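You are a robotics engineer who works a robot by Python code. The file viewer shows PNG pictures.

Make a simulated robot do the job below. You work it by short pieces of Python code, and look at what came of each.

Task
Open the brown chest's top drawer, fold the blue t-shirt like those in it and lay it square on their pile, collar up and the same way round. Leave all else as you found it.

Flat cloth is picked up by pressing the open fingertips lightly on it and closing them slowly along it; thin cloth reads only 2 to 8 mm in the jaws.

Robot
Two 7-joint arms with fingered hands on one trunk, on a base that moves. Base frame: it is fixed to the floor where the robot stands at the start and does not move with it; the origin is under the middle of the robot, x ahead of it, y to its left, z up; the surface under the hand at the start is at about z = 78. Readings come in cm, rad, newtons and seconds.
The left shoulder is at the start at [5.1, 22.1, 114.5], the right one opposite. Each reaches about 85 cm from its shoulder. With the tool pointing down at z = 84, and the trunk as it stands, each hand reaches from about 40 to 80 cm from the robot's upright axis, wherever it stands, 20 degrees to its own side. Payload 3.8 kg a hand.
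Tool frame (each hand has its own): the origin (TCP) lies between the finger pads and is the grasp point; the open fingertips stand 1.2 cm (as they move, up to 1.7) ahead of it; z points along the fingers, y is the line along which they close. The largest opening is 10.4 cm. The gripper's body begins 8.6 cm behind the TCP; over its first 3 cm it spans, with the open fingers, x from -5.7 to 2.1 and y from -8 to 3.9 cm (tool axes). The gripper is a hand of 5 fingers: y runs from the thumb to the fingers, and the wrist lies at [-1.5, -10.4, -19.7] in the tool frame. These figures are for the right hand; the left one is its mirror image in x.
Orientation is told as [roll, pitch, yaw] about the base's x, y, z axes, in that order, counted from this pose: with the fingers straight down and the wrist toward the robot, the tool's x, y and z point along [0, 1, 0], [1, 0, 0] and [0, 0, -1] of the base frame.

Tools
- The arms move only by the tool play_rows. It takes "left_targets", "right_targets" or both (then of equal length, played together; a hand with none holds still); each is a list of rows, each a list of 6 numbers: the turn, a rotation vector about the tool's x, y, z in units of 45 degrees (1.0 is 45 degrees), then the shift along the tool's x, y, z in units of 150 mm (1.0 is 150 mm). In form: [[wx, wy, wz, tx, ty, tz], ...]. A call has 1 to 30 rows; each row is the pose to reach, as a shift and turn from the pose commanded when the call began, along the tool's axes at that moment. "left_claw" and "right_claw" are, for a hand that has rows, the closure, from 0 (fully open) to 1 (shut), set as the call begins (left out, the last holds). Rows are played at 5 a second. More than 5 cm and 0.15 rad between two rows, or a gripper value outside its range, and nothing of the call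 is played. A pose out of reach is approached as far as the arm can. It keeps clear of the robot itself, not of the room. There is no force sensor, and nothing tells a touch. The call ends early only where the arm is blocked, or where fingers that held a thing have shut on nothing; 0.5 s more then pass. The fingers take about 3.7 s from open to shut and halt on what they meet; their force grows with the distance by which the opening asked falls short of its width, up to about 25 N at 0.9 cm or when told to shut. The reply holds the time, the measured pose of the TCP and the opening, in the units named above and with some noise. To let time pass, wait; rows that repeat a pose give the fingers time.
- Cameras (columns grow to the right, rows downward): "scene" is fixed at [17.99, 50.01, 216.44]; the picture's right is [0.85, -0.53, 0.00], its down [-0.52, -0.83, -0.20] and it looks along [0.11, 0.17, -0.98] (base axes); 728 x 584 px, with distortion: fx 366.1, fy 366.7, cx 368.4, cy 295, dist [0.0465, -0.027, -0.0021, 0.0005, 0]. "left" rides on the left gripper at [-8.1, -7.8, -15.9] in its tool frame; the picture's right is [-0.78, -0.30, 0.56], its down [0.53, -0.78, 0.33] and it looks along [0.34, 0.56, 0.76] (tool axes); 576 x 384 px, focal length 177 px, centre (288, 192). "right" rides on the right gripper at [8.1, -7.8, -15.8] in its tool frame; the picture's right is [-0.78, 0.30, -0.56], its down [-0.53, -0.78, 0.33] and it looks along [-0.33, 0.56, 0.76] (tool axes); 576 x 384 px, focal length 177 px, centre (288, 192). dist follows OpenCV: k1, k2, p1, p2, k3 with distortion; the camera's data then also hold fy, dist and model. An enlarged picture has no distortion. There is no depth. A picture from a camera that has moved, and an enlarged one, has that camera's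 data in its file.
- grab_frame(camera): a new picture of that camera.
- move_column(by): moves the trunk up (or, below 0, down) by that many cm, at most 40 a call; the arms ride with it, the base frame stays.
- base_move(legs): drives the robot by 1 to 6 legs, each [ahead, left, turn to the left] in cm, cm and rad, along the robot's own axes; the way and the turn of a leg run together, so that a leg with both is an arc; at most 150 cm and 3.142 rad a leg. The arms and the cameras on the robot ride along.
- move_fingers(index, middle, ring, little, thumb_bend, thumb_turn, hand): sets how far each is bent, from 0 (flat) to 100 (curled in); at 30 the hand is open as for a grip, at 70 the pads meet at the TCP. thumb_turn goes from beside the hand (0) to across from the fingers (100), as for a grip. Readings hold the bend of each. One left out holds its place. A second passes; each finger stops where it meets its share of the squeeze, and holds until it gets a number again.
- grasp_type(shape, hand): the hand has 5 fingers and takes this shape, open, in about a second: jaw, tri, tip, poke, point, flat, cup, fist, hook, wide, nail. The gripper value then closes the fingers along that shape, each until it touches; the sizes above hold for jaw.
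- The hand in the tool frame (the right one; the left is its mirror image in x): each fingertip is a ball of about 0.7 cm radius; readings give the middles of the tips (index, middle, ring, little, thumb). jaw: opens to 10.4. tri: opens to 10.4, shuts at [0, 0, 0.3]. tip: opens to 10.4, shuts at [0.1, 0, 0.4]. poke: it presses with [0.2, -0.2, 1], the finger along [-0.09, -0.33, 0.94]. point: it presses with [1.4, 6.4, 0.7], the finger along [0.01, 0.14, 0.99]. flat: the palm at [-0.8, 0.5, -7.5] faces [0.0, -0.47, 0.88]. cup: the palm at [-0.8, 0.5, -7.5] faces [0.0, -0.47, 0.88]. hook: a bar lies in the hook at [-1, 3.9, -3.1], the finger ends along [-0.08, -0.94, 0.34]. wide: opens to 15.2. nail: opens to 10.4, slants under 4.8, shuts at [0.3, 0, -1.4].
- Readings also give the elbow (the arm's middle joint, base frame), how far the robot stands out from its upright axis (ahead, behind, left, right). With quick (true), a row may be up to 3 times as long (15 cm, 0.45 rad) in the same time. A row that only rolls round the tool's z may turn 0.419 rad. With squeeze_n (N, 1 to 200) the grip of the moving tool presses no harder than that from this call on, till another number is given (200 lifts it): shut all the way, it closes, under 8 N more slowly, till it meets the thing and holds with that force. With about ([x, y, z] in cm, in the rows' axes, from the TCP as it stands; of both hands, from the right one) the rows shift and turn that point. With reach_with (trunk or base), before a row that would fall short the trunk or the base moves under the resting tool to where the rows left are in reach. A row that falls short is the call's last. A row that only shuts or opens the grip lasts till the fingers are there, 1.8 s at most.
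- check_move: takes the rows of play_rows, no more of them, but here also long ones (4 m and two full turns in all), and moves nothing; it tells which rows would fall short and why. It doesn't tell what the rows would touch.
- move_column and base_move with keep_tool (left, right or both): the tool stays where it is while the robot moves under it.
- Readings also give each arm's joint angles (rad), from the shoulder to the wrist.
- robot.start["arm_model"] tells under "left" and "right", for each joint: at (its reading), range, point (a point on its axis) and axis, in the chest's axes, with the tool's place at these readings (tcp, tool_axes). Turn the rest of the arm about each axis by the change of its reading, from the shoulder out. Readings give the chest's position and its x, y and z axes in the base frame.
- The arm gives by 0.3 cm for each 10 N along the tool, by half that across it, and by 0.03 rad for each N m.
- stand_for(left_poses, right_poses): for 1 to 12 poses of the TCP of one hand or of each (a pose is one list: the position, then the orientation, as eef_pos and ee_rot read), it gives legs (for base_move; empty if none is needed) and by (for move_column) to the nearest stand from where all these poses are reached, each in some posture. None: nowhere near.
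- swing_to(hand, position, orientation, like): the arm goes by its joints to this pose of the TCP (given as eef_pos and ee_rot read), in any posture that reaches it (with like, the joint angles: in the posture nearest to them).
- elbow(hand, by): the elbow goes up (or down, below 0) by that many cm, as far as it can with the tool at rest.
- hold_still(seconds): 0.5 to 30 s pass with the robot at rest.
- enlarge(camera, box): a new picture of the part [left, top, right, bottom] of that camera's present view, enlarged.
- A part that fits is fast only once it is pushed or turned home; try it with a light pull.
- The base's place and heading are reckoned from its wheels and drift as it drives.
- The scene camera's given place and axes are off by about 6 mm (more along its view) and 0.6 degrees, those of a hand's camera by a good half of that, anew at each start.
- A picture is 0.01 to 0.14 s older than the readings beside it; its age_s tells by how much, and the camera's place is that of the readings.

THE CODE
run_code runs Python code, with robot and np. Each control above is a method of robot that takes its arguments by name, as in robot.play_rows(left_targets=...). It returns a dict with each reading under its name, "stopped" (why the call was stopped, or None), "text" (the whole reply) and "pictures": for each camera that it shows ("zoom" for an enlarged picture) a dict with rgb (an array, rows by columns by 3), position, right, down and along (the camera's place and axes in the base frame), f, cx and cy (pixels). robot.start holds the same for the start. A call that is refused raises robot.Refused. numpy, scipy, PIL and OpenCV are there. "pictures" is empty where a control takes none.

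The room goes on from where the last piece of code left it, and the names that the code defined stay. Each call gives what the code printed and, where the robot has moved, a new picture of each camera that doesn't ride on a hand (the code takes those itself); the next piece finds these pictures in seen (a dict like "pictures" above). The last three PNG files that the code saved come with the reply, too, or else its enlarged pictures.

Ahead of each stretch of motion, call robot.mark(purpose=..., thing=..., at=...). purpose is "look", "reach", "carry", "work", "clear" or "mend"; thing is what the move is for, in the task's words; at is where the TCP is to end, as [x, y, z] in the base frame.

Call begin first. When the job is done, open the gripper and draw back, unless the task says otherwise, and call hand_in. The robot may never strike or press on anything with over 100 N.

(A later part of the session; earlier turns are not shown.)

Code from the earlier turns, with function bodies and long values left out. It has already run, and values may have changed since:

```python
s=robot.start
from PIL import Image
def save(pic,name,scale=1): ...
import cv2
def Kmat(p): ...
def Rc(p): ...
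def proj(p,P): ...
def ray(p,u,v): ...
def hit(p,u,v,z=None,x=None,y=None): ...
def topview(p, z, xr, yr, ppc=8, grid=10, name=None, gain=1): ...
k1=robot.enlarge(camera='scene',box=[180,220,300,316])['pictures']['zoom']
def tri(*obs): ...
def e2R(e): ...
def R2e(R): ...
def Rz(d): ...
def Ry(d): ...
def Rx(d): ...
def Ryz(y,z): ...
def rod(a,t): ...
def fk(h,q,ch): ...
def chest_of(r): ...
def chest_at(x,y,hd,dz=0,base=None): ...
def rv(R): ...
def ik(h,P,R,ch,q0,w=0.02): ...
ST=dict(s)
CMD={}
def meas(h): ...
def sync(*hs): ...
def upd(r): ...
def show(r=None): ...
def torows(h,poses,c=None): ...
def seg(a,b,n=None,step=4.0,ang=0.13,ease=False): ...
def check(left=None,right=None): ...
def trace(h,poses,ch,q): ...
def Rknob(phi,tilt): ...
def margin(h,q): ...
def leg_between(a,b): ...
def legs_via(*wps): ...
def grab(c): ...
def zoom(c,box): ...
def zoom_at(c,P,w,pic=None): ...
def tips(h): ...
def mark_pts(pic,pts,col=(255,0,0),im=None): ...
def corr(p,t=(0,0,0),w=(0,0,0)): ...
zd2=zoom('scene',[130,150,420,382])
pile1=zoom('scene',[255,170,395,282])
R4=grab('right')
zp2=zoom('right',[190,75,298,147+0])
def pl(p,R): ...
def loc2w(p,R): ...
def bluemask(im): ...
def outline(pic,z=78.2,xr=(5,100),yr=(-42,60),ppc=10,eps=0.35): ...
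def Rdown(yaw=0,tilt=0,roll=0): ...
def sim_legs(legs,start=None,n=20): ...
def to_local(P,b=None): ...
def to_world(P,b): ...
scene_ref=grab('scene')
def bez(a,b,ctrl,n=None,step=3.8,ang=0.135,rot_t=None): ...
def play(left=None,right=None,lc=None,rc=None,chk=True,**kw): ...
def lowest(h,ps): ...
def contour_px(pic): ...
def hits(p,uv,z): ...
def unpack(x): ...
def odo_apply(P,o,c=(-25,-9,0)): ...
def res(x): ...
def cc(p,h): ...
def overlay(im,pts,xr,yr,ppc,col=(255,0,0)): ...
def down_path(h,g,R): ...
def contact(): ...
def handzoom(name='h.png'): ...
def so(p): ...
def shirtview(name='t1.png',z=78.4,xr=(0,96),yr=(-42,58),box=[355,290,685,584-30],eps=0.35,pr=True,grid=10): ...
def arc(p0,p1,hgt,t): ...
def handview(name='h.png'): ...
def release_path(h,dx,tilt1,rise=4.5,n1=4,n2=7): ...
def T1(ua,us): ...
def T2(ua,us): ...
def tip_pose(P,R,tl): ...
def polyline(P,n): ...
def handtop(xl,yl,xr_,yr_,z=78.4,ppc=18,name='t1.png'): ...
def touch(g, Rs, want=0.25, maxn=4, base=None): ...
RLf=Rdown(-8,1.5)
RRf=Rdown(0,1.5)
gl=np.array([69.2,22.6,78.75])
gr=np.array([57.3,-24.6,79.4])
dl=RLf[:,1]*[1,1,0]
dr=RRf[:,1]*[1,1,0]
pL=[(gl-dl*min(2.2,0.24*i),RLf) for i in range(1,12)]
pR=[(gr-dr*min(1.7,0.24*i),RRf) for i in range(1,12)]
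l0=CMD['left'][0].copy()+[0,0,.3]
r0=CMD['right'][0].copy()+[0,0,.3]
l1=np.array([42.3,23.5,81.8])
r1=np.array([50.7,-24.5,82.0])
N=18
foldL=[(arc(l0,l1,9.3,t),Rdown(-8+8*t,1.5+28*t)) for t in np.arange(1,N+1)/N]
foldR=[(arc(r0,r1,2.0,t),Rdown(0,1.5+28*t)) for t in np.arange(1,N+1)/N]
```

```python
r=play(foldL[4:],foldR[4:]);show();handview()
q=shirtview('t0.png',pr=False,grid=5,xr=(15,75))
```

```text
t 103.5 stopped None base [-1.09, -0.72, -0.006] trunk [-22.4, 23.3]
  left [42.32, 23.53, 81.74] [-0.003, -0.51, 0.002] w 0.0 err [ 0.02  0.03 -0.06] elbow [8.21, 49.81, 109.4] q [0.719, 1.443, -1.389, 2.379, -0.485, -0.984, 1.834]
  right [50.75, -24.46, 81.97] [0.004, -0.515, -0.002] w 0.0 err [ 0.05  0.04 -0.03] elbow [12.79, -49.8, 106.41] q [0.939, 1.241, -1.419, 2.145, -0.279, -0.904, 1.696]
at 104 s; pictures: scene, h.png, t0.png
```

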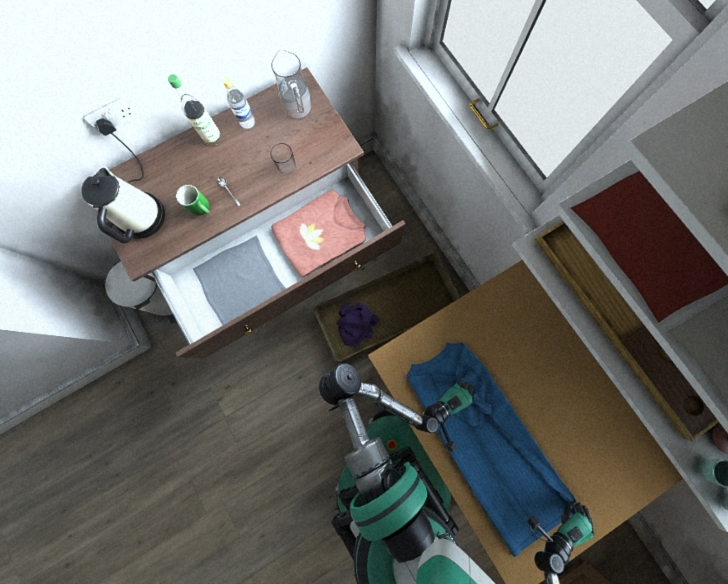

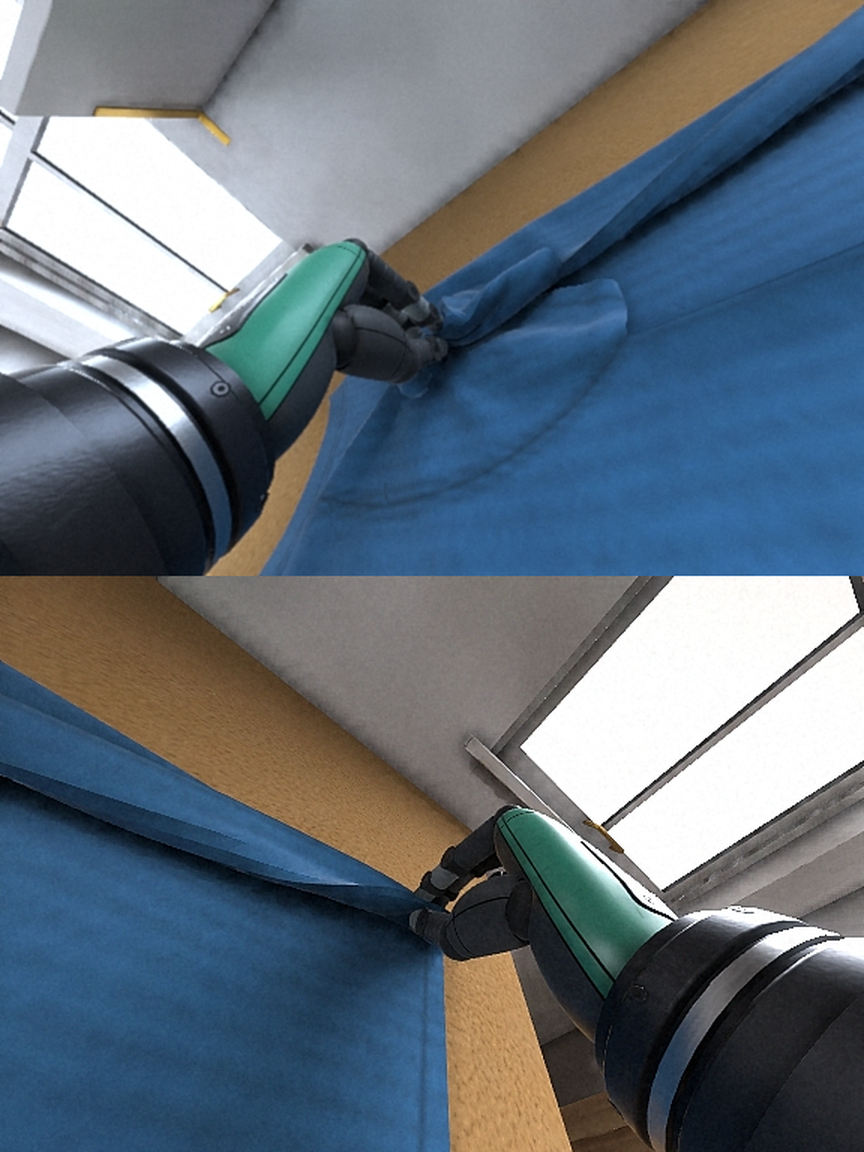

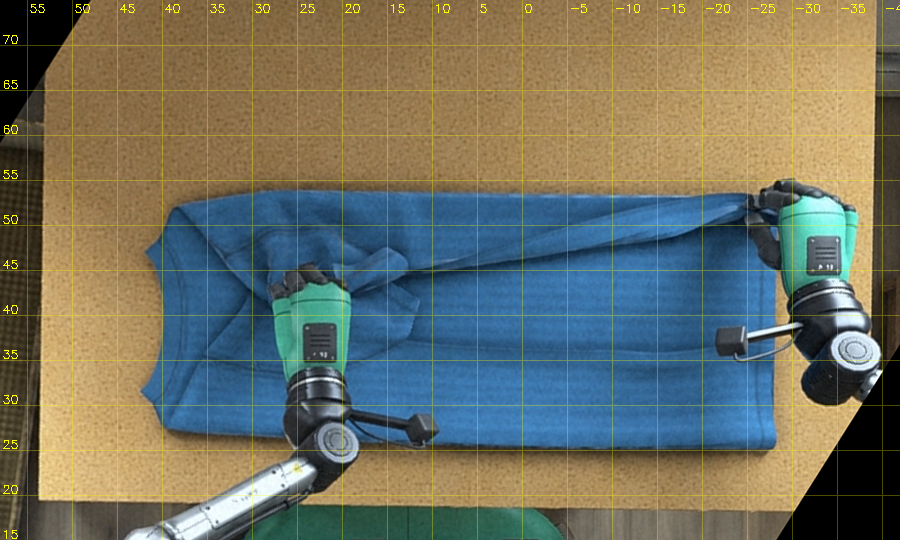

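```python
R30=Rdown(0,29.5)
l2=np.array([41.5,23.5,81.4]);r2=np.array([48.7,-24.5,81.4])
r=play(seg(CMD['left'],(l2,R30),n=2),seg(CMD['right'],(r2,R30),n=2))
RKf=Rdown(0,-12)
pL=[(l2+[-.1*i,0,0.2*i],R30) for i in range(1,5)];pR=[(r2+[-.1*i,0,0.2*i],R30) for i in range(1,5)]
pL+=bez(pL[-1],(np.array([48.,24.5,86.5]),RKf),[[40,23.5,88]],n=8);pR+=bez(pR[-1],(np.array([53.,-24,86.]),RKf),[[47.5,-24.5,87.5]],n=8)
robot.mark(purpose='clear',thing='blue t-shirt, far side',at=list(pL[-1][0]))
r=play(pL,pR,lc=0.46,rc=0.46);show()
q=shirtview('t0.png',pr=False,grid=5,xr=(15,75))
Lp,Rp=handtop((30,60),(8,40),(32,62),(-32,-2),z=79.6,ppc=16);handview();
```

```text
t 107.5 stopped None base [-1.1, -0.72, -0.006] trunk [-22.4, 23.3]
  left [48.0, 24.52, 86.47] [0.0, 0.208, 0.003] w 5.7 err [ 0.    0.02 -0.03] elbow [16.59, 47.11, 108.71] q [1.183, 1.178, -1.169, 1.995, 1.037, -1.262, 0.834]
  right [53.03, -23.96, 86.04] [0.0, 0.21, 0.002] w 5.55 err [0.03 0.04 0.04] elbow [21.2, -45.99, 108.8] q [1.351, 0.991, -1.328, 1.778, 1.054, -1.241, 0.815]
at 107 s; pictures: scene, t0.png, t1.png, h.png
```

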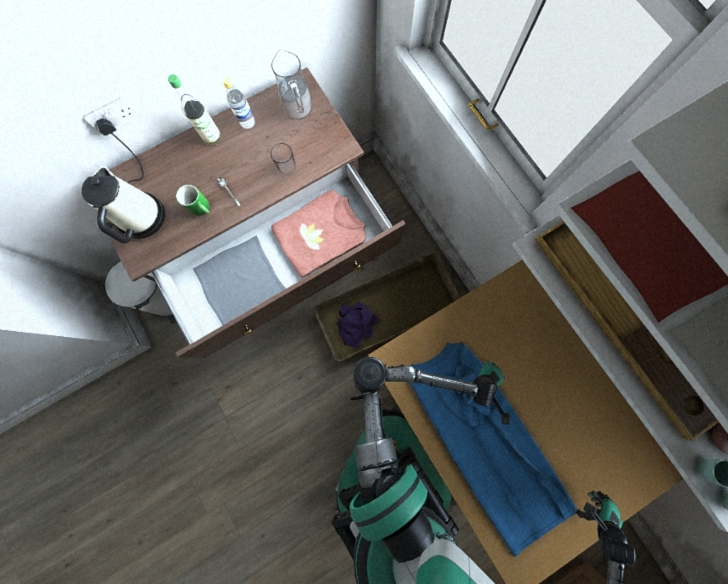

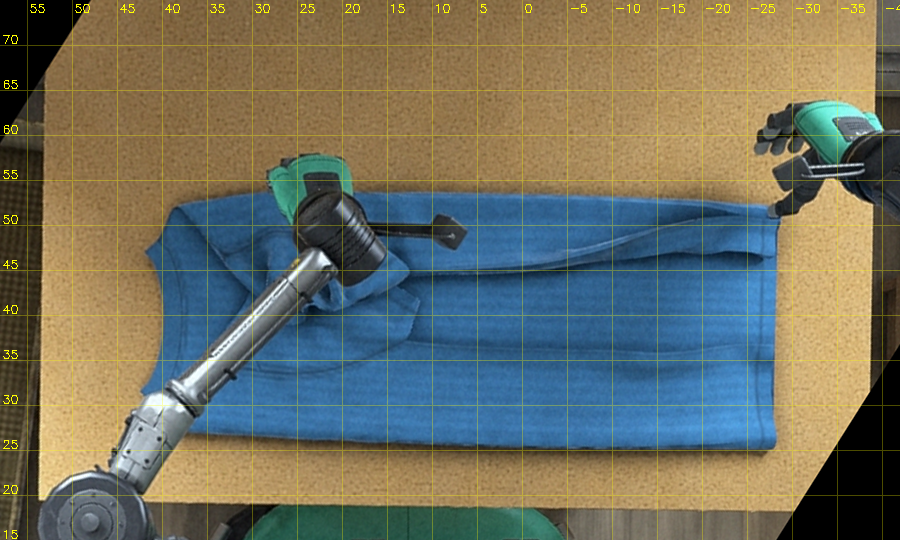

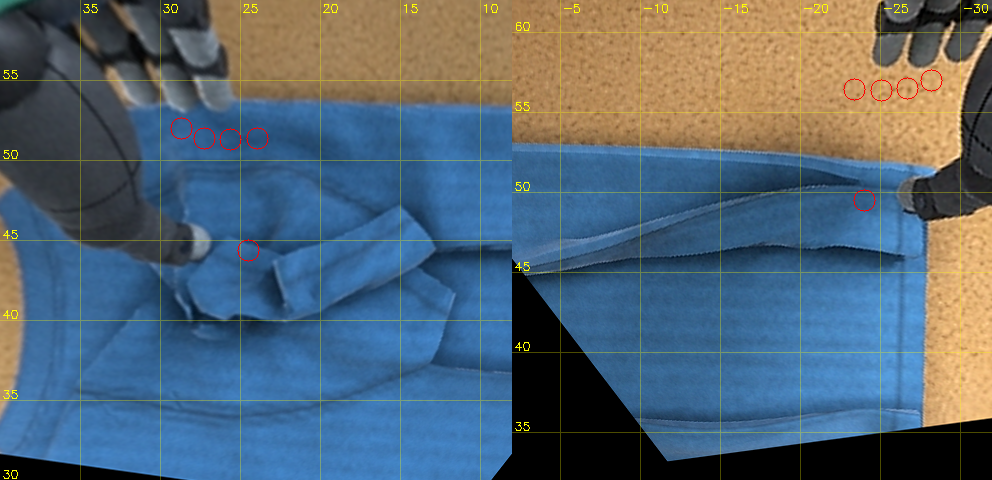

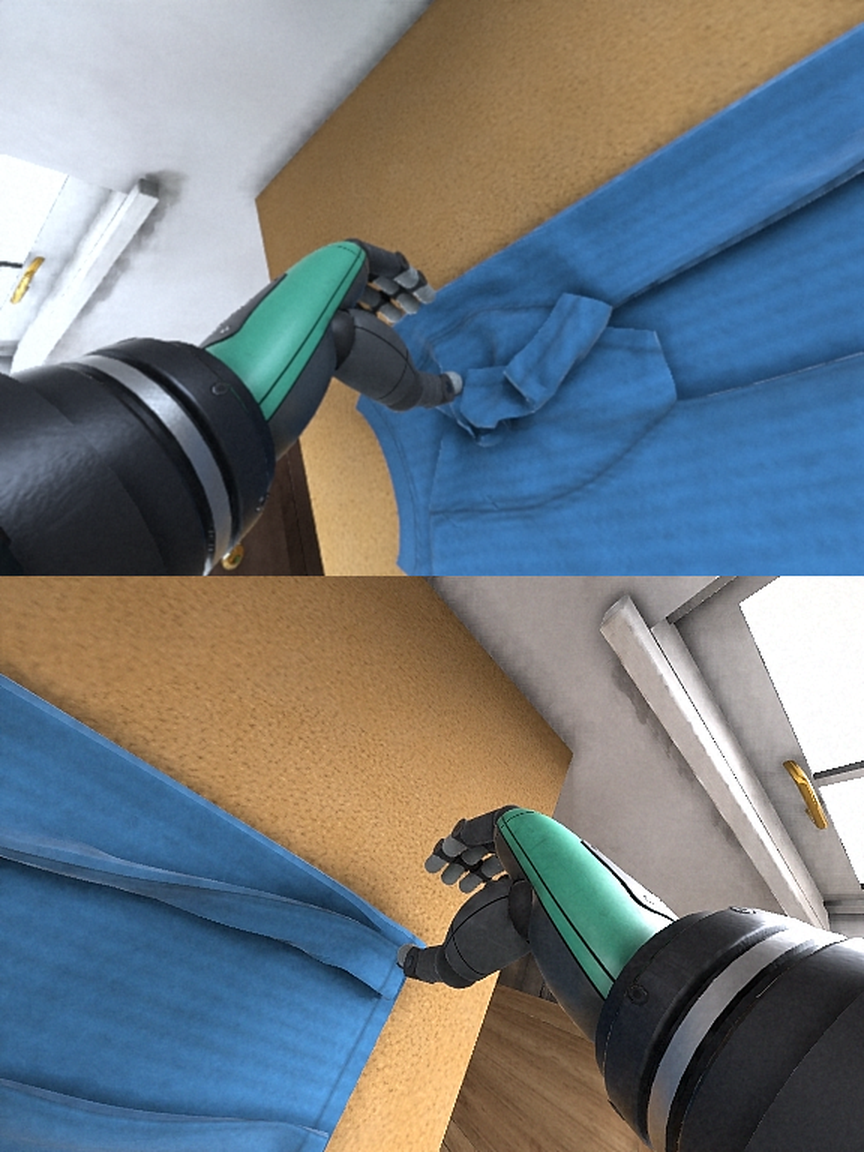

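```python
mL=ST['left_fingertips'][1];mR=ST['right_fingertips'][1];print(mL,mR)
p0L=tips('left')[1];p0R=tips('right')[1]
wl=list(polyline([p0L,[50.8,24.6,83],[50.0,23.8,80.9]],4))+[[49.2,23.6,80.25]]+list(polyline([[49.2,23.6,80.25],[40,23.8,80.25],[32,24,80.1],[29.5,24,80.9]],14))
wr=list(polyline([p0R,[54,-17,84],[51.7,-10.5,82.3],[51.3,-10,80.9]],5))+[[51,-10.8,80.15]]+list(polyline([[51,-10.8,80.15],[48.5,-16.3,80.05],[45,-21.3,79.95],[41.5,-23.8,79.9],[39,-24.6,80.7]],13))
pL=[tip_pose(p,Rdown(0,-12-20*max(0,(i-8)/10))@Ry(-2),mL) for i,p in enumerate(wl)]
pR=[tip_pose(p,Rdown(28*min(1,(i+1)/5),-12),mR) for i,p in enumerate(wr)]
print(len(pL),len(pR))
robot.mark(purpose='work',thing='blue t-shirt: smooth the far sleeve and hem edge flat',at=list(pL[-1][0]))
r=play(pL,pR);show()
q=shirtview('t0.png',pr=False,grid=5,xr=(15,75));handview();
```

```text
[1.09, 3.45, 0.4] [-1.08, 3.5, 0.45]
19 19
t 111.8 stopped None base [-1.09, -0.72, -0.006] trunk [-22.4, 23.3]
  left [26.87, 22.92, 83.07] [-0.031, 0.557, 0.002] w 5.7 err [ 0.06 -0.   -0.03] elbow [8.31, 50.1, 112.39] q [0.972, 1.51, -1.19, 2.466, 1.199, -1.312, 1.014]
  right [35.56, -25.24, 81.86] [-0.005, 0.211, 0.49] w 5.55 err [ 0.01 -0.03 -0.01] elbow [8.6, -51.91, 112.21] q [1.171, 1.487, -1.419, 2.337, 1.058, -0.932, 0.478]
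at 112 s; pictures: scene, t0.png, h.png
```

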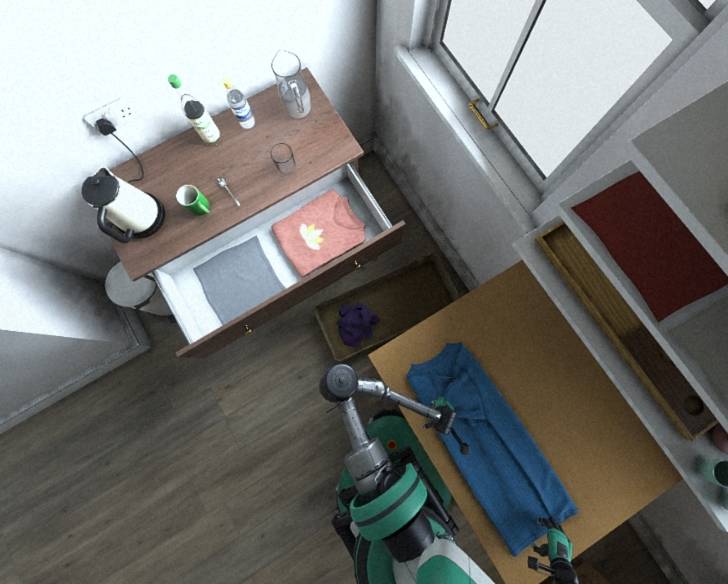

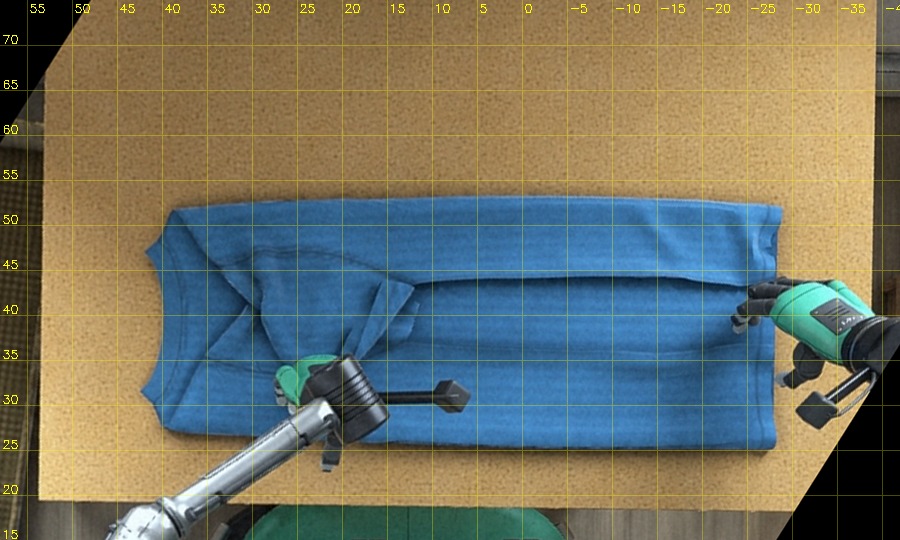

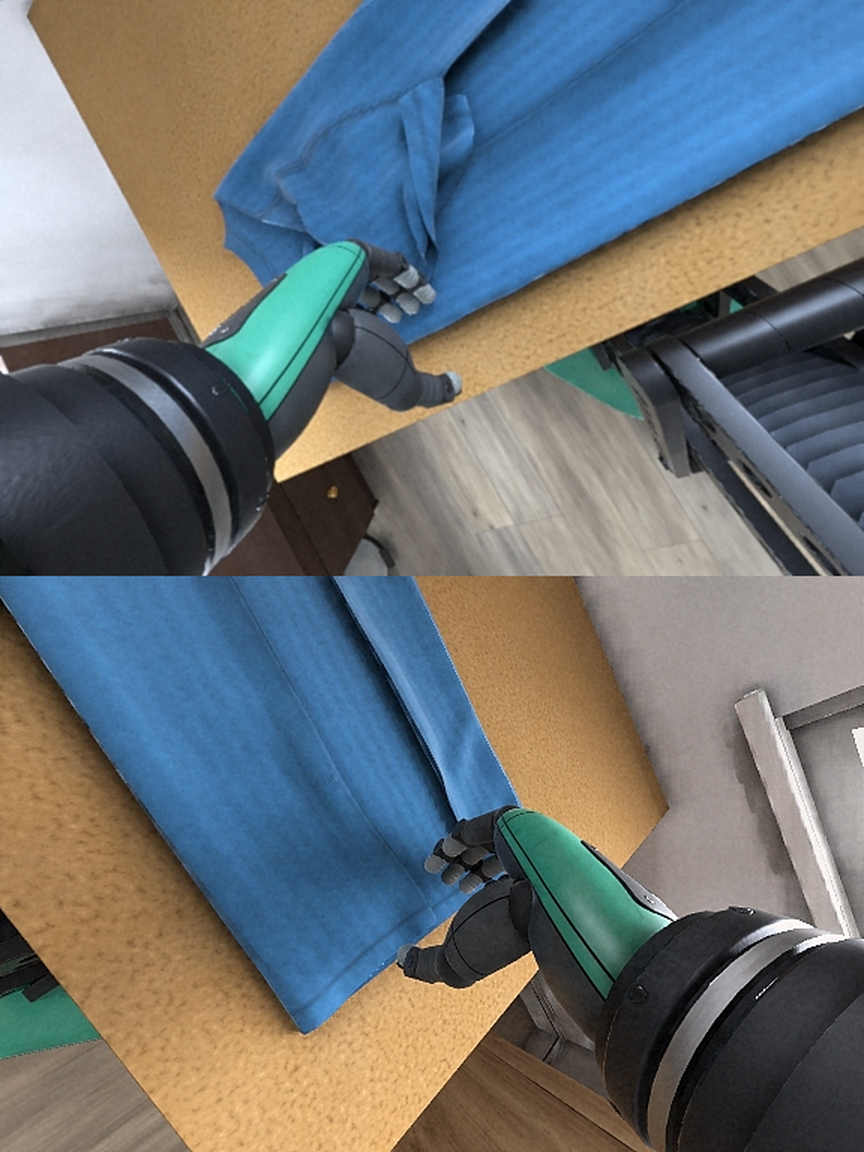

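```python
a1=zoom('left',[130,30,340,200]);s1=zoom('scene',[420,350,520,430]);s2=zoom('scene',[520,470,600,534])
Image.fromarray(np.concatenate([s1['rgb'],s2['rgb']],0).astype('uint8')).save('h2.png');save(a1,'h.png',1.5)
def C(p): return cc(p,'scene')
def CR(p): return cc(p,'right')
# drawer stand: odometry offset from the thumb seen in the scene
sh=hit(C(sc0),457/1.5,485/1.5,z=74.59)-np.array([-17.98,119.43,74.59]) if 'sc0' in globals() else None
print('fold corner',tri((CR(zp2),100/1.5,470/1.5),(C(pile1),133/1.5,428/1.5)))
print('shoulder corner',tri((CR(zp2),442/1.5,110/1.5),(C(pile1),601/1.5,152/1.5)))
print('collar tip',tri((CR(zp2),580/1.5,101/1.5),(C(pile1),718/1.5,213/1.5)))
print('floor back right',tri((CR(zp2),487/1.5,98/1.5),(C(pile1),725/1.5,52/1.5)))
print('chest top corner',tri((CR(R4),375/1.5,31/1.5),(C(zd2),583,3)))
print('panel right',tri((CR(R4),508/1.5,21/1.5),(C(zd2),688,183)))
print('grey corner',tri((CR(R4),285/1.5,238/1.5),(C(zd2),315,213)),tri((CR(R4),155/1.5,377/1.5),(C(zd2),156,296)))
print('knob',hit(C(k1),177,245,z=72.05),hit(C(zd2),293,453,z=72.05))
for z in(84,85.5,87): print(z,'top edge',[hit(C(zd2),*uv,z=z).round(1) for uv in[(0,322),(300,163),(583,3)]],'panel',[hit(C(zd2),*uv,z=z-2).round(1) for uv in[(113,508),(118,516),(682,175),(688,183)]])
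topview(C(scene_ref),17,(-10,40),(45,110),ppc=10,grid=5,name='t1.png')
```

```text
fold corner (array([ 14.74, 123.97,  67.66]), array([0.17, 0.17]))
shoulder corner (array([ 45.22, 124.09,  67.87]), array([0.39, 0.39]))
collar tip (array([ 49.15, 118.21,  66.31]), array([0.29, 0.29]))
floor back right (array([ 55.16, 127.61,  64.29]), array([0.23, 0.23]))
chest top corner (array([ 60.81, 122.61,  85.42]), array([0.44, 0.44]))
panel right (array([58.97, 89.34, 82.99]), array([0.37, 0.37]))
grey corner (array([  6.55, 125.06,  64.36]), array([0.03, 0.03])) (array([-23.77, 126.53,  63.91]), array([0.08, 0.08]))
knob [-14.489645   122.09436884  72.05      ] [-14.85891105  88.13246649  72.05      ]
84 top edge [array([-39.8, 125.2,  84. ]), array([  9.9, 123.8,  84. ]), array([ 61.1, 123.8,  84. ])] panel [array([-38.5,  92.3,  82. ]), array([-38.4,  90.9,  82. ]), array([59.2, 91.6, 82. ]), array([59.3, 90. , 82. ])]
85.5 top edge [array([-39.2, 124.4,  85.5]), array([ 10. , 123. ,  85.5]), array([ 60.6, 123. ,  85.5])] panel [array([-37.8,  91.8,  83.5]), array([-37.7,  90.4,  83.5]), array([58.7, 91.1, 83.5]), array([58.8, 89.6, 83.5])]
87 top edge [array([-38.5, 123.5,  87. ]), array([ 10.1, 122.1,  87. ]), array([ 60.2, 122.2,  87. ])] panel [array([-37.2,  91.4,  85. ]), array([-37.1,  90. ,  85. ]), array([58.3, 90.7, 85. ]), array([58.3, 89.1, 85. ])]
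at 112 s; pictures: h2.png, h.png, t1.png
```

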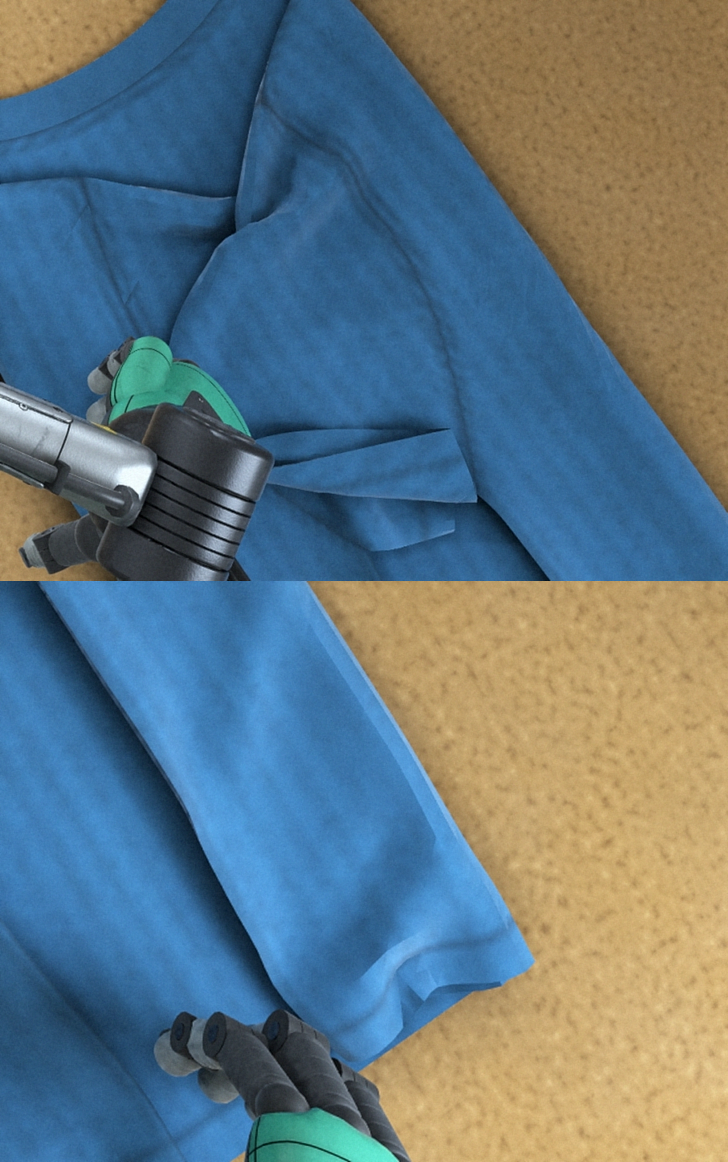

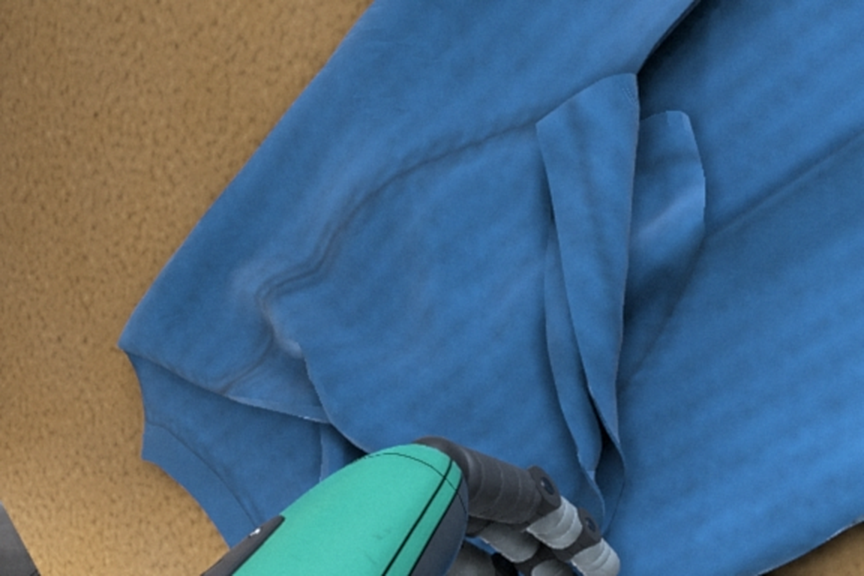

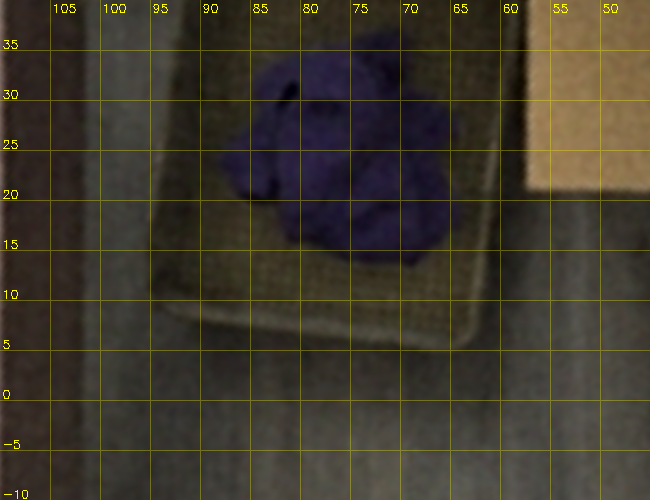

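```python
def hand_poses(y,z,yaw,tilt,xl=48.3,xr=28.5,dyl=0): 
    return (np.array([xl,y+dyl,z]),Rdown(yaw,tilt)),(np.array([xr,y,z]),Rdown(yaw,tilt))
def seg_dist(a,b,P):
    d=b-a;t=np.clip(((P-a)@d)/(d@d),0,1);return np.linalg.norm(a+t*d-P)
def trunk_clear(pts,b):
    loc=to_local(pts,b);m=99
    for a_,b_ in((loc[3],loc[4]),(loc[4],loc[5])):
        for t in np.linspace(0,1,5):
            p=a_+(b_-a_)*t;m=min(m,np.linalg.norm(np.maximum(np.abs(p[:2]-[0,0])-[14,15],0)))
    return m
def evalstand(b,keys,q0=None,dz=0):
    ch=chest_at(b[0],b[1],b[2],dz);bb=[b[0],b[1],np.radians(b[2])];out=[]
    for i,h in enumerate(('left','right')):
        q=np.array(ST[h+'_joint angles']) if q0 is None else q0[h];me=0;mm=9;mc=99
        for kp in keys:
            q,e,a=ik(h,*kp[i],ch,q);me=max(me,e+20*a);mm=min(mm,margin(h,q).min());mc=min(mc,trunk_clear(fk(h,q,ch)[2],bb))
        out.append((round(me,2),round(mm,2),round(mc,0)))
    return out
BASEPOLY=np.array([[21.5,0],[21.5,16],[21,27],[17,31],[9,31],[0,27],[-15,19],[-30,10],[-34,0]]);BASEPOLY=np.r_[BASEPOLY,BASEPOLY[::-1]*[1,-1]]
def base_clear(b,obs):
    poly=to_world(np.c_[BASEPOLY,np.zeros(len(BASEPOLY))],[b[0],b[1],np.radians(b[2])])[:,:2].astype('float32')
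    return round(min(-cv2.pointPolygonTest(poly,(float(o[0]),float(o[1])),True) for o in obs),1)
OBS=[(3+3.8*t,62.5+30*t) for t in np.linspace(0,1,8)]+[(3+t,61.5-0.12*t) for t in np.linspace(0,30,8)]+[(20,50),(20,-36)]
q0=dict(left=np.array(s['left_joint angles']),right=np.array(s['right_joint angles']))
print('A')
for b in[(-8,12,-30),(-6,5,-20),(-8,0,-15),(-6,0,-25),(-8,18,-35)]:
    print(b,evalstand(b,[hand_poses(-24,84,-65,0),hand_poses(-24,79,-65,0),hand_poses(-20,92,-65,10),hand_poses(-8,101,-65,20),hand_poses(2,101,-65,20)],q0),base_clear(b,OBS))
for sl in(0,10):
  print('B slide',sl)
  for b in[(-12,30,-25),(-13,29,-10),(-10,26,-15),(-10,30,-35),(-8,22,-20),(-16,30,-20)]:
    print(b,evalstand(b,[hand_poses(2-sl,101,-65,20),hand_poses(20-sl,94,-65,20),hand_poses(31.5-sl,83,-65,20)],q0),evalstand(b,[hand_poses(31.5-sl,83,-65,-10),hand_poses(42-sl,84,-65,-30)],q0),evalstand(b,[hand_poses(8-sl,80,-65,-10,46.8,29.8)],q0),base_clear(b,OBS))
```

```text
A
(-8, 12, -30) [(np.float64(0.01), np.float64(0.32), np.float64(16.0)), (np.float64(0.01), np.float64(0.02), np.float64(9.0))] 16.3
(-6, 5, -20) [(np.float64(0.01), np.float64(0.31), np.float64(14.0)), (np.float64(0.01), np.float64(0.02), np.float64(8.0))] 17.7
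(-8, 0, -15) [(np.float64(0.01), np.float64(0.32), np.float64(14.0)), (np.float64(1.43), np.float64(0.02), np.float64(10.0))] 15.4
(-6, 0, -25) [(np.float64(0.01), np.float64(0.36), np.float64(14.0)), (np.float64(4.8), np.float64(0.02), np.float64(6.0))] 17.5
(-8, 18, -35) [(np.float64(0.03), np.float64(0.23), np.float64(17.0)), (np.float64(0.01), np.float64(0.02), np.float64(10.0))] 12.1
B slide 0
(-12, 30, -25) [(np.float64(0.01), np.float64(0.52), np.float64(18.0)), (np.float64(5.73), np.float64(0.02), np.float64(12.0))] [(np.float64(0.01), np.float64(0.2), np.float64(23.0)), (np.float64(1.81), np.float64(0.02), np.float64(15.0))] [(np.float64(0.01), np.float64(0.49), np.float64(16.0)), (np.float64(0.0), np.float64(0.08), np.float64(18.0))] 3.0
(-13, 29, -10) [(np.float64(0.01), np.float64(0.19), np.float64(16.0)), (np.float64(1.42), np.float64(0.02), np.float64(17.0))] [(np.float64(0.01), np.float64(0.25), np.float64(19.0)), (np.float64(0.01), np.float64(0.02), np.float64(17.0))] [(np.float64(0.07), np.float64(0.06), np.float64(17.0)), (np.float64(0.0), np.float64(0.02), np.float64(20.0))] 3.8
(-10, 26, -15) [(np.float64(0.01), np.float64(0.41), np.float64(17.0)), (np.float64(5.54), np.float64(0.02), np.float64(13.0))] [(np.float64(0.01), np.float64(0.19), np.float64(21.0)), (np.float64(0.01), np.float64(0.02), np.float64(15.0))] [(np.float64(0.01), np.float64(0.38), np.float64(15.0)), (np.float64(0.01), np.float64(0.02), np.float64(19.0))] 4.0
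(-10, 30, -35) [(np.float64(0.0), np.float64(0.47), np.float64(20.0)), (np.float64(8.37), np.float64(0.02), np.float64(7.0))] [(np.float64(0.01), np.float64(0.23), np.float64(27.0)), (np.float64(5.74), np.float64(0.02), np.float64(12.0))] [(np.float64(0.01), np.float64(0.59), np.float64(18.0)), (np.float64(0.0), np.float64(0.11), np.float64(16.0))] 2.6
(-8, 22, -20) [(np.float64(0.01), np.float64(0.53), np.float64(18.0)), (np.float64(10.33), np.float64(0.02), np.float64(9.0))] [(np.float64(0.01), np.float64(0.2), np.float64(25.0)), (np.float64(5.01), np.float64(0.02), np.float64(13.0))] [(np.float64(0.01), np.float64(0.57), np.float64(16.0)), (np.float64(0.01), np.float64(0.02), np.float64(18.0))] 4.9
(-16, 30, -20) [(np.float64(0.01), np.float64(0.38), np.float64(18.0)), (np.float64(4.18), np.float64(0.02), np.float64(16.0))] [(np.float64(0.01), np.float64(0.25), np.float64(21.0)), (np.float64(1.12), np.float64(0.02), np.float64(15.0))] [(np.float64(0.04), np.float64(0.28), np.float64(18.0)), (np.float64(0.0), np.float64(0.12), np.float64(19.0))] 5.4
B slide 10
(-12, 30, -25) [(np.float64(0.01), np.float64(0.28), np.float64(17.0)), (np.float64(0.01), np.float64(0.02), np.float64(13.0))] [(np.float64(0.01), np.float64(0.2), np.float64(20.0)), (np.float64(0.01), np.float64(0.02), np.float64(16.0))] [(np.float64(0.22), np.float64(0.12), np.float64(18.0)), (np.float64(0.0), np.float64(0.22), np.float64(22.0))] 3.0
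(-13, 29, -10) [(np.float64(1.05), np.float64(0.02), np.float64(17.0)), (np.float64(0.02), np.float64(0.02), np.float64(17.0))] [(np.float64(0.01), np.float64(0.3), np.float64(17.0)), (np.float64(0.01), np.float64(0.02), np.float64(19.0))] [(np.float64(6.11), np.float64(0.02), np.float64(16.0)), (np.float64(0.0), np.float64(0.19), np.float64(24.0))] 3.8
(-10, 26, -15) [(np.float64(0.01), np.float64(0.16), np.float64(15.0)), (np.float64(0.02), np.float64(0.02), np.float64(13.0))] [(np.float64(0.01), np.float64(0.2), np.float64(18.0)), (np.float64(0.01), np.float64(0.02), np.float64(18.0))] [(np.float64(0.1), np.float64(0.02), np.float64(16.0)), (np.float64(0.0), np.float64(0.11), np.float64(21.0))] 4.0
(-10, 30, -35) [(np.float64(0.01), np.float64(0.53), np.float64(19.0)), (np.float64(1.38), np.float64(0.02), np.float64(10.0))] [(np.float64(0.0), np.float64(0.19), np.float64(24.0)), (np.float64(0.01), np.float64(0.02), np.float64(13.0))] [(np.float64(0.01), np.float64(0.47), np.float64(17.0)), (np.float64(0.0), np.float64(0.24), np.float64(19.0))] 2.6
(-8, 22, -20) [(np.float64(0.01), np.float64(0.39), np.float64(17.0)), (np.float64(2.96), np.float64(0.02), np.float64(10.0))] [(np.float64(0.01), np.float64(0.17), np.float64(21.0)), (np.float64(0.01), np.float64(0.02), np.float64(15.0))] [(np.float64(0.01), np.float64(0.36), np.float64(15.0)), (np.float64(0.0), np.float64(0.04), np.float64(18.0))] 4.9
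(-16, 30, -20) [(np.float64(0.09), np.float64(0.07), np.float64(15.0)), (np.float64(0.01), np.float64(0.02), np.float64(18.0))] [(np.float64(0.01), np.float64(0.28), np.float64(19.0)), (np.float64(0.01), np.float64(0.02), np.float64(16.0))] [(np.float64(5.02), np.float64(0.08), np.float64(18.0)), (np.float64(0.0), np.float64(0.24), np.float64(22.0))] 5.4
at 112 s; pictures: none, as the robot has not moved
```

```python
def f3(o): return ' '.join('(%.1f %.2f %.0f)'%t for t in o)
YW=-58
for b in[(-8,12,-30),(-8,8,-22),(-7,10,-25)]:
    print('A',b,f3(evalstand(b,[hand_poses(-24,84,YW,0),hand_poses(-24,79,YW,0),hand_poses(-27,88,YW,5),hand_poses(-20,97,YW,5),hand_poses(-5,100,YW,5)],q0)),base_clear(b,OBS))
for sl in(0,7,10):
  print('B slide',sl)
  for b in[(-13,29,-10),(-10,24,-17),(-9,24,-22),(-8,20,-15),(-11,27,-22)]:
    print(b,f3(evalstand(b,[hand_poses(2-sl,100,YW,5),hand_poses(20-sl,94,YW,5),hand_poses(31.5-sl,83,YW,5)],q0)),'|',f3(evalstand(b,[hand_poses(31.5-sl,83,YW,-10),hand_poses(42-sl,84,YW,-30)],q0)),'|',f3(evalstand(b,[hand_poses(8-sl,80,-65,-10,46.8,29.8)],q0)),base_clear(b,OBS))
OBST=[(5.3+3.8*t,64+30*t) for t in np.linspace(0,1,8)]+[(5.3+t,63-0.12*t) for t in np.linspace(0,30,8)]+[(22,52)]
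def dposes(x,z,tl,tr,yl,yr,dy=0): return (np.array([x,117.5+dy,z]),Rdown(yl,tl)),(np.array([x,100.5+dy,z]),Rdown(yr,tr))
for b in[(-18,65,15),(-19,65,22),(-19,62,20),(-20,68,25)]:
  for dz in(0,-6):
    print('D',b,dz,f3(evalstand(b,[dposes(30,121,45,45,25,25),dposes(46,119,50,50,25,25)],q0,dz)),'|',f3(evalstand(b,[dposes(52,103,50,50,25,25)],q0,dz)),'|',f3(evalstand(b,[dposes(36,88,40,30,25,20),dposes(17,71.5,35,12,22,10)],q0,dz)),base_clear(b,OBST))
```

```text
A (-8, 12, -30) (0.0 0.30 15) (0.0 0.02 15) 16.3
A (-8, 8, -22) (0.0 0.22 15) (0.0 0.02 14) 18.4
A (-7, 10, -25) (0.0 0.24 15) (0.0 0.02 14) 16.7
B slide 0
(-13, 29, -10) (0.0 0.07 16) (0.0 0.02 17) | (0.0 0.25 19) (0.0 0.02 16) | (0.1 0.06 17) (0.0 0.02 20) 3.8
(-10, 24, -17) (0.0 0.41 18) (1.7 0.02 13) | (0.0 0.20 23) (2.3 0.02 15) | (0.0 0.48 15) (0.0 0.02 19) 4.8
(-9, 24, -22) (0.0 0.44 19) (3.5 0.02 10) | (0.0 0.21 25) (4.4 0.02 13) | (0.0 0.58 16) (0.0 0.02 18) 4.0
(-8, 20, -15) (0.0 0.43 18) (4.2 0.02 11) | (0.0 0.20 24) (4.4 0.02 14) | (0.0 0.57 15) (0.0 0.02 19) 5.7
(-11, 27, -22) (0.0 0.45 19) (1.2 0.02 12) | (0.0 0.20 24) (2.5 0.02 15) | (0.0 0.51 16) (0.0 0.02 17) 3.6
B slide 7
(-13, 29, -10) (2.6 0.02 17) (0.0 0.02 18) | (0.0 0.28 17) (0.0 0.02 18) | (4.0 0.02 16) (0.0 0.14 23) 3.8
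(-10, 24, -17) (0.0 0.23 17) (0.0 0.02 13) | (0.0 0.19 20) (0.0 0.02 16) | (0.0 0.29 15) (0.0 0.03 19) 4.8
(-9, 24, -22) (0.0 0.36 18) (0.0 0.02 11) | (0.0 0.18 22) (0.0 0.02 14) | (0.0 0.42 15) (0.0 0.04 18) 4.0
(-8, 20, -15) (0.0 0.31 17) (0.0 0.02 12) | (0.0 0.18 21) (0.0 0.02 14) | (0.0 0.38 14) (0.0 0.02 18) 5.7
(-11, 27, -22) (0.0 0.27 18) (0.0 0.02 13) | (0.0 0.19 21) (0.0 0.02 15) | (0.0 0.31 16) (0.0 0.11 20) 3.6
B slide 10
(-13, 29, -10) (4.9 0.02 17) (0.0 0.02 19) | (0.0 0.30 17) (0.0 0.02 18) | (6.1 0.02 16) (0.0 0.19 24) 3.8
(-10, 24, -17) (0.0 0.15 17) (0.0 0.02 13) | (0.0 0.19 19) (0.0 0.02 16) | (0.0 0.18 16) (0.0 0.08 20) 4.8
(-9, 24, -22) (0.0 0.28 18) (0.0 0.02 11) | (0.0 0.18 21) (0.0 0.02 15) | (0.0 0.34 15) (0.0 0.08 19) 4.0
(-8, 20, -15) (0.0 0.23 17) (0.0 0.02 11) | (0.0 0.18 20) (0.0 0.02 15) | (0.0 0.30 14) (0.0 0.02 18) 5.7
(-11, 27, -22) (0.0 0.17 17) (0.0 0.02 14) | (0.0 0.19 20) (0.0 0.02 15) | (0.0 0.20 17) (0.0 0.15 21) 3.6
D (-18, 65, 15) 0 (0.0 0.51 25) (0.0 0.21 19) | (0.0 0.75 22) (0.0 0.16 18) | (0.0 0.74 21) (1.7 0.02 9) 0.5
D (-18, 65, 15) -6 (0.0 0.62 26) (0.0 0.18 19) | (0.0 0.79 23) (0.0 0.18 19) | (0.0 0.55 23) (0.8 0.02 11) 0.5
D (-19, 65, 22) 0 (0.0 0.64 23) (0.0 0.36 20) | (0.0 0.56 20) (0.0 0.39 20) | (0.0 0.81 19) (0.0 0.08 10) 0.3
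D (-19, 65, 22) -6 (0.0 0.70 24) (0.0 0.33 20) | (0.0 0.59 22) (0.0 0.40 20) | (0.0 0.63 21) (0.0 0.12 12) 0.3
D (-19, 62, 20) 0 (0.0 0.69 24) (0.0 0.23 19) | (0.0 0.63 22) (0.0 0.13 18) | (0.0 0.88 20) (2.4 0.02 10) 1.7
D (-19, 62, 20) -6 (0.0 0.74 25) (0.0 0.19 19) | (0.0 0.66 23) (0.0 0.16 19) | (0.0 0.69 22) (1.3 0.02 12) 1.7
D (-20, 68, 25) 0 (0.0 0.61 22) (0.0 0.39 22) | (0.0 0.44 20) (0.0 0.59 22) | (0.0 0.72 16) (0.0 0.27 10) -0.7
D (-20, 68, 25) -6 (0.0 0.60 23) (0.0 0.39 21) | (0.0 0.47 21) (0.0 0.59 22) | (0.0 0.62 19) (0.0 0.30 12) -0.7
at 112 s; pictures: none, as the robot has not moved
```

```python
def as_now(pose,b):
    # a world pose for the future stand b, as the same arm pose at the present stand
    bb=[b[0],b[1],np.radians(b[2])];cur=ST['robot x, y, heading']
    return to_world(to_local(pose[0],bb),cur),Rz(np.degrees(cur[2])-b[2])@pose[1]
A_=(-8,9,-23);YW=-58
keys=[hand_poses(-24,85,YW,1.5),hand_poses(-24,79,YW,1.5),hand_poses(-22,79,YW,1.5),hand_poses(-27,88,YW,5),hand_poses(-20,97,YW,5),hand_poses(-5,100,YW,5)]
kl=[as_now(k_[0],A_) for k_ in keys];kr=[as_now(k_[1],A_) for k_ in keys]
print(kl[0][0],kr[0][0])
pL=bez(CMD['left'],kl[0],[CMD['left'][0]+[6,-2,7],kl[0][0]+[-8,6,4]],n=14);pR=bez(CMD['right'],kr[0],[CMD['right'][0]+[4,1,5]],n=14)
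t=check(pL+kl[1:],pR+kr[1:]);print(t[:400])
assert t.startswith('every')
robot.mark(purpose='reach',thing='blue t-shirt, hem corners',at=[48.3,-24,79])
r=play(pL,pR,lc=0.52,rc=0.52)
r=upd(robot.base_move(legs=legs_via(A_)));sync();show()
Lp,Rp=handtop((22,58),(-36,-8),(18,54),(-36,-8),z=79.0,ppc=17)
q=shirtview('t0.png',pr=False,grid=5,xr=(5,65),z=79)
```

```text
[63.57711487 -9.48665579 85.        ] [ 45.30502826 -17.11363756  85.        ]
every row is in reach
left fingertips at the last pose, as now bent (base frame): [[58.8, 5.5, 99.9], [59.8, 6.9, 99.9], [60.8, 8.3, 100.2], [61.7, 9.4, 101.5], [53.4, 10.1, 99.4]]
right fingertips at the last pose, as now bent (base frame): [[41.3, -1.2, 99.9], [40.3, -2.5, 99.9], [39.4, -3.8, 100.2], [38.6, -5.1, 101.5], [35.1, 2.5, 99.4]]
t 116.9 stopped None base [-8.33, 8.69, -0.396] trunk [-22.4, 23.2]
  left [48.64, -23.81, 84.76] [0.003, -0.021, -1.007] w 4.95 err [0. 0. 0.] elbow [30.78, 16.5, 105.2] q [1.36, 0.094, -1.281, 0.998, 0.953, -0.935, 0.297]
  right [28.83, -23.97, 84.83] [0.002, -0.021, -1.009] w 5.04 err [0. 0. 0.] elbow [-1.2, -39.21, 105.03] q [1.237, 0.829, -1.401, 2.143, 0.559, -1.78, 1.824]
at 117 s; pictures: scene, t1.png, t0.png
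```

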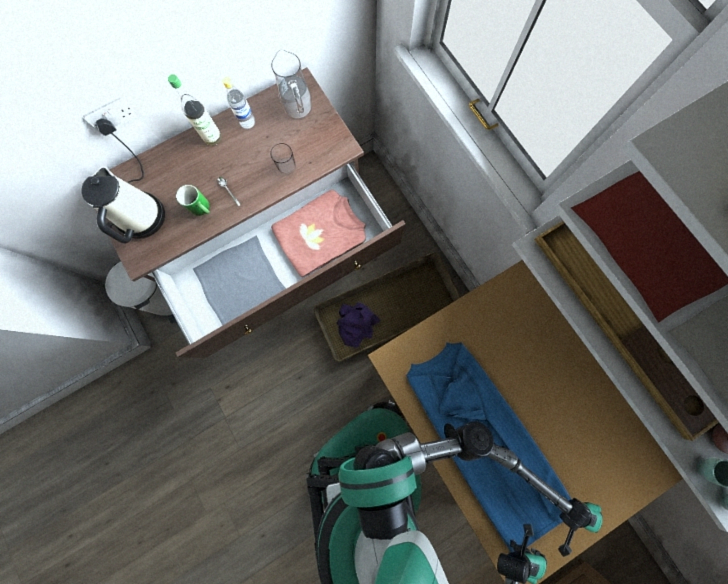

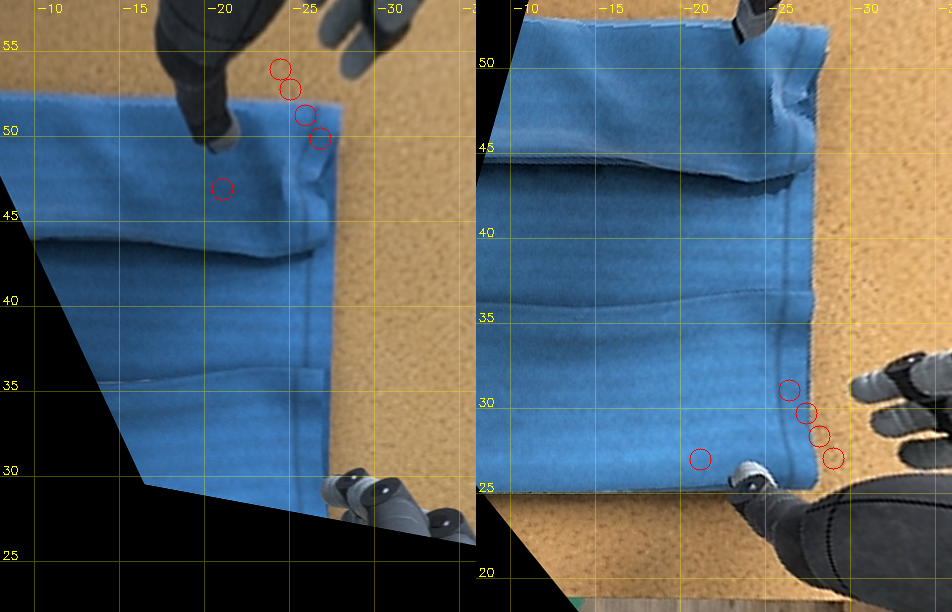

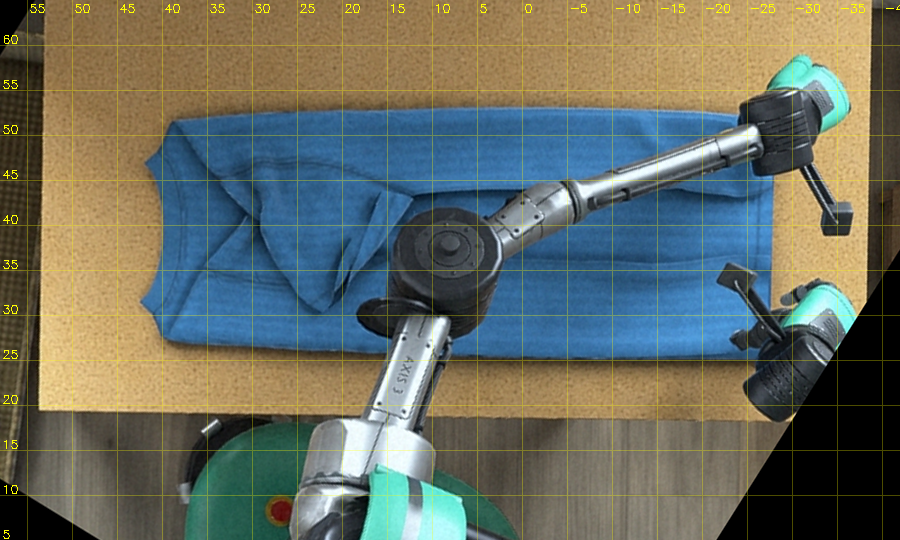

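```python
RH=Rdown(-60,1.5)
gl=np.array([48.3,-23.0,78.8]);gr=np.array([28.9,-22.7,79.45])
robot.mark(purpose='reach',thing='blue t-shirt, hem corners',at=list(gl))
r=play(down_path('left',gl,RH),down_path('right',gr,RH));contact()
touch(dict(left=gl,right=gr),dict(left=RH,right=RH),base=dict(left=-0.02,right=-0.02))
handzoom('h0.png')
d=RH[:,1]*[1,1,0]
pL=[(gl-d*min(1.9,0.24*i),RH) for i in range(1,11)];pR=[(gr-d*min(1.9,0.24*i),RH) for i in range(1,11)]
r=play(pL,pR,lc=1,rc=1);contact()
handzoom('h.png')
```

```text
left cmd z 78.80 err [-0.09  0.12  0.47] rot [-0.002  0.    -0.003] w 4.98 tips z [78.97 78.96 78.87]
  right cmd z 79.45 err [-0.03  0.17  0.36] rot [-0.004 -0.002 -0.002] w 5.04 tips z [79.46 79.58 79.47]
  left cmd z 78.80 err [-0.11  0.02  0.57] rot [-0.007  0.    -0.001] w 0.0 tips z [79.05 78.96 78.89]
  right cmd z 79.45 err [0.02 0.17 0.47] rot [-0.005  0.004 -0.   ] w 0.0 tips z [79.53 79.5  79.45]
at 122 s; pictures: scene, h0.png, h.png
```

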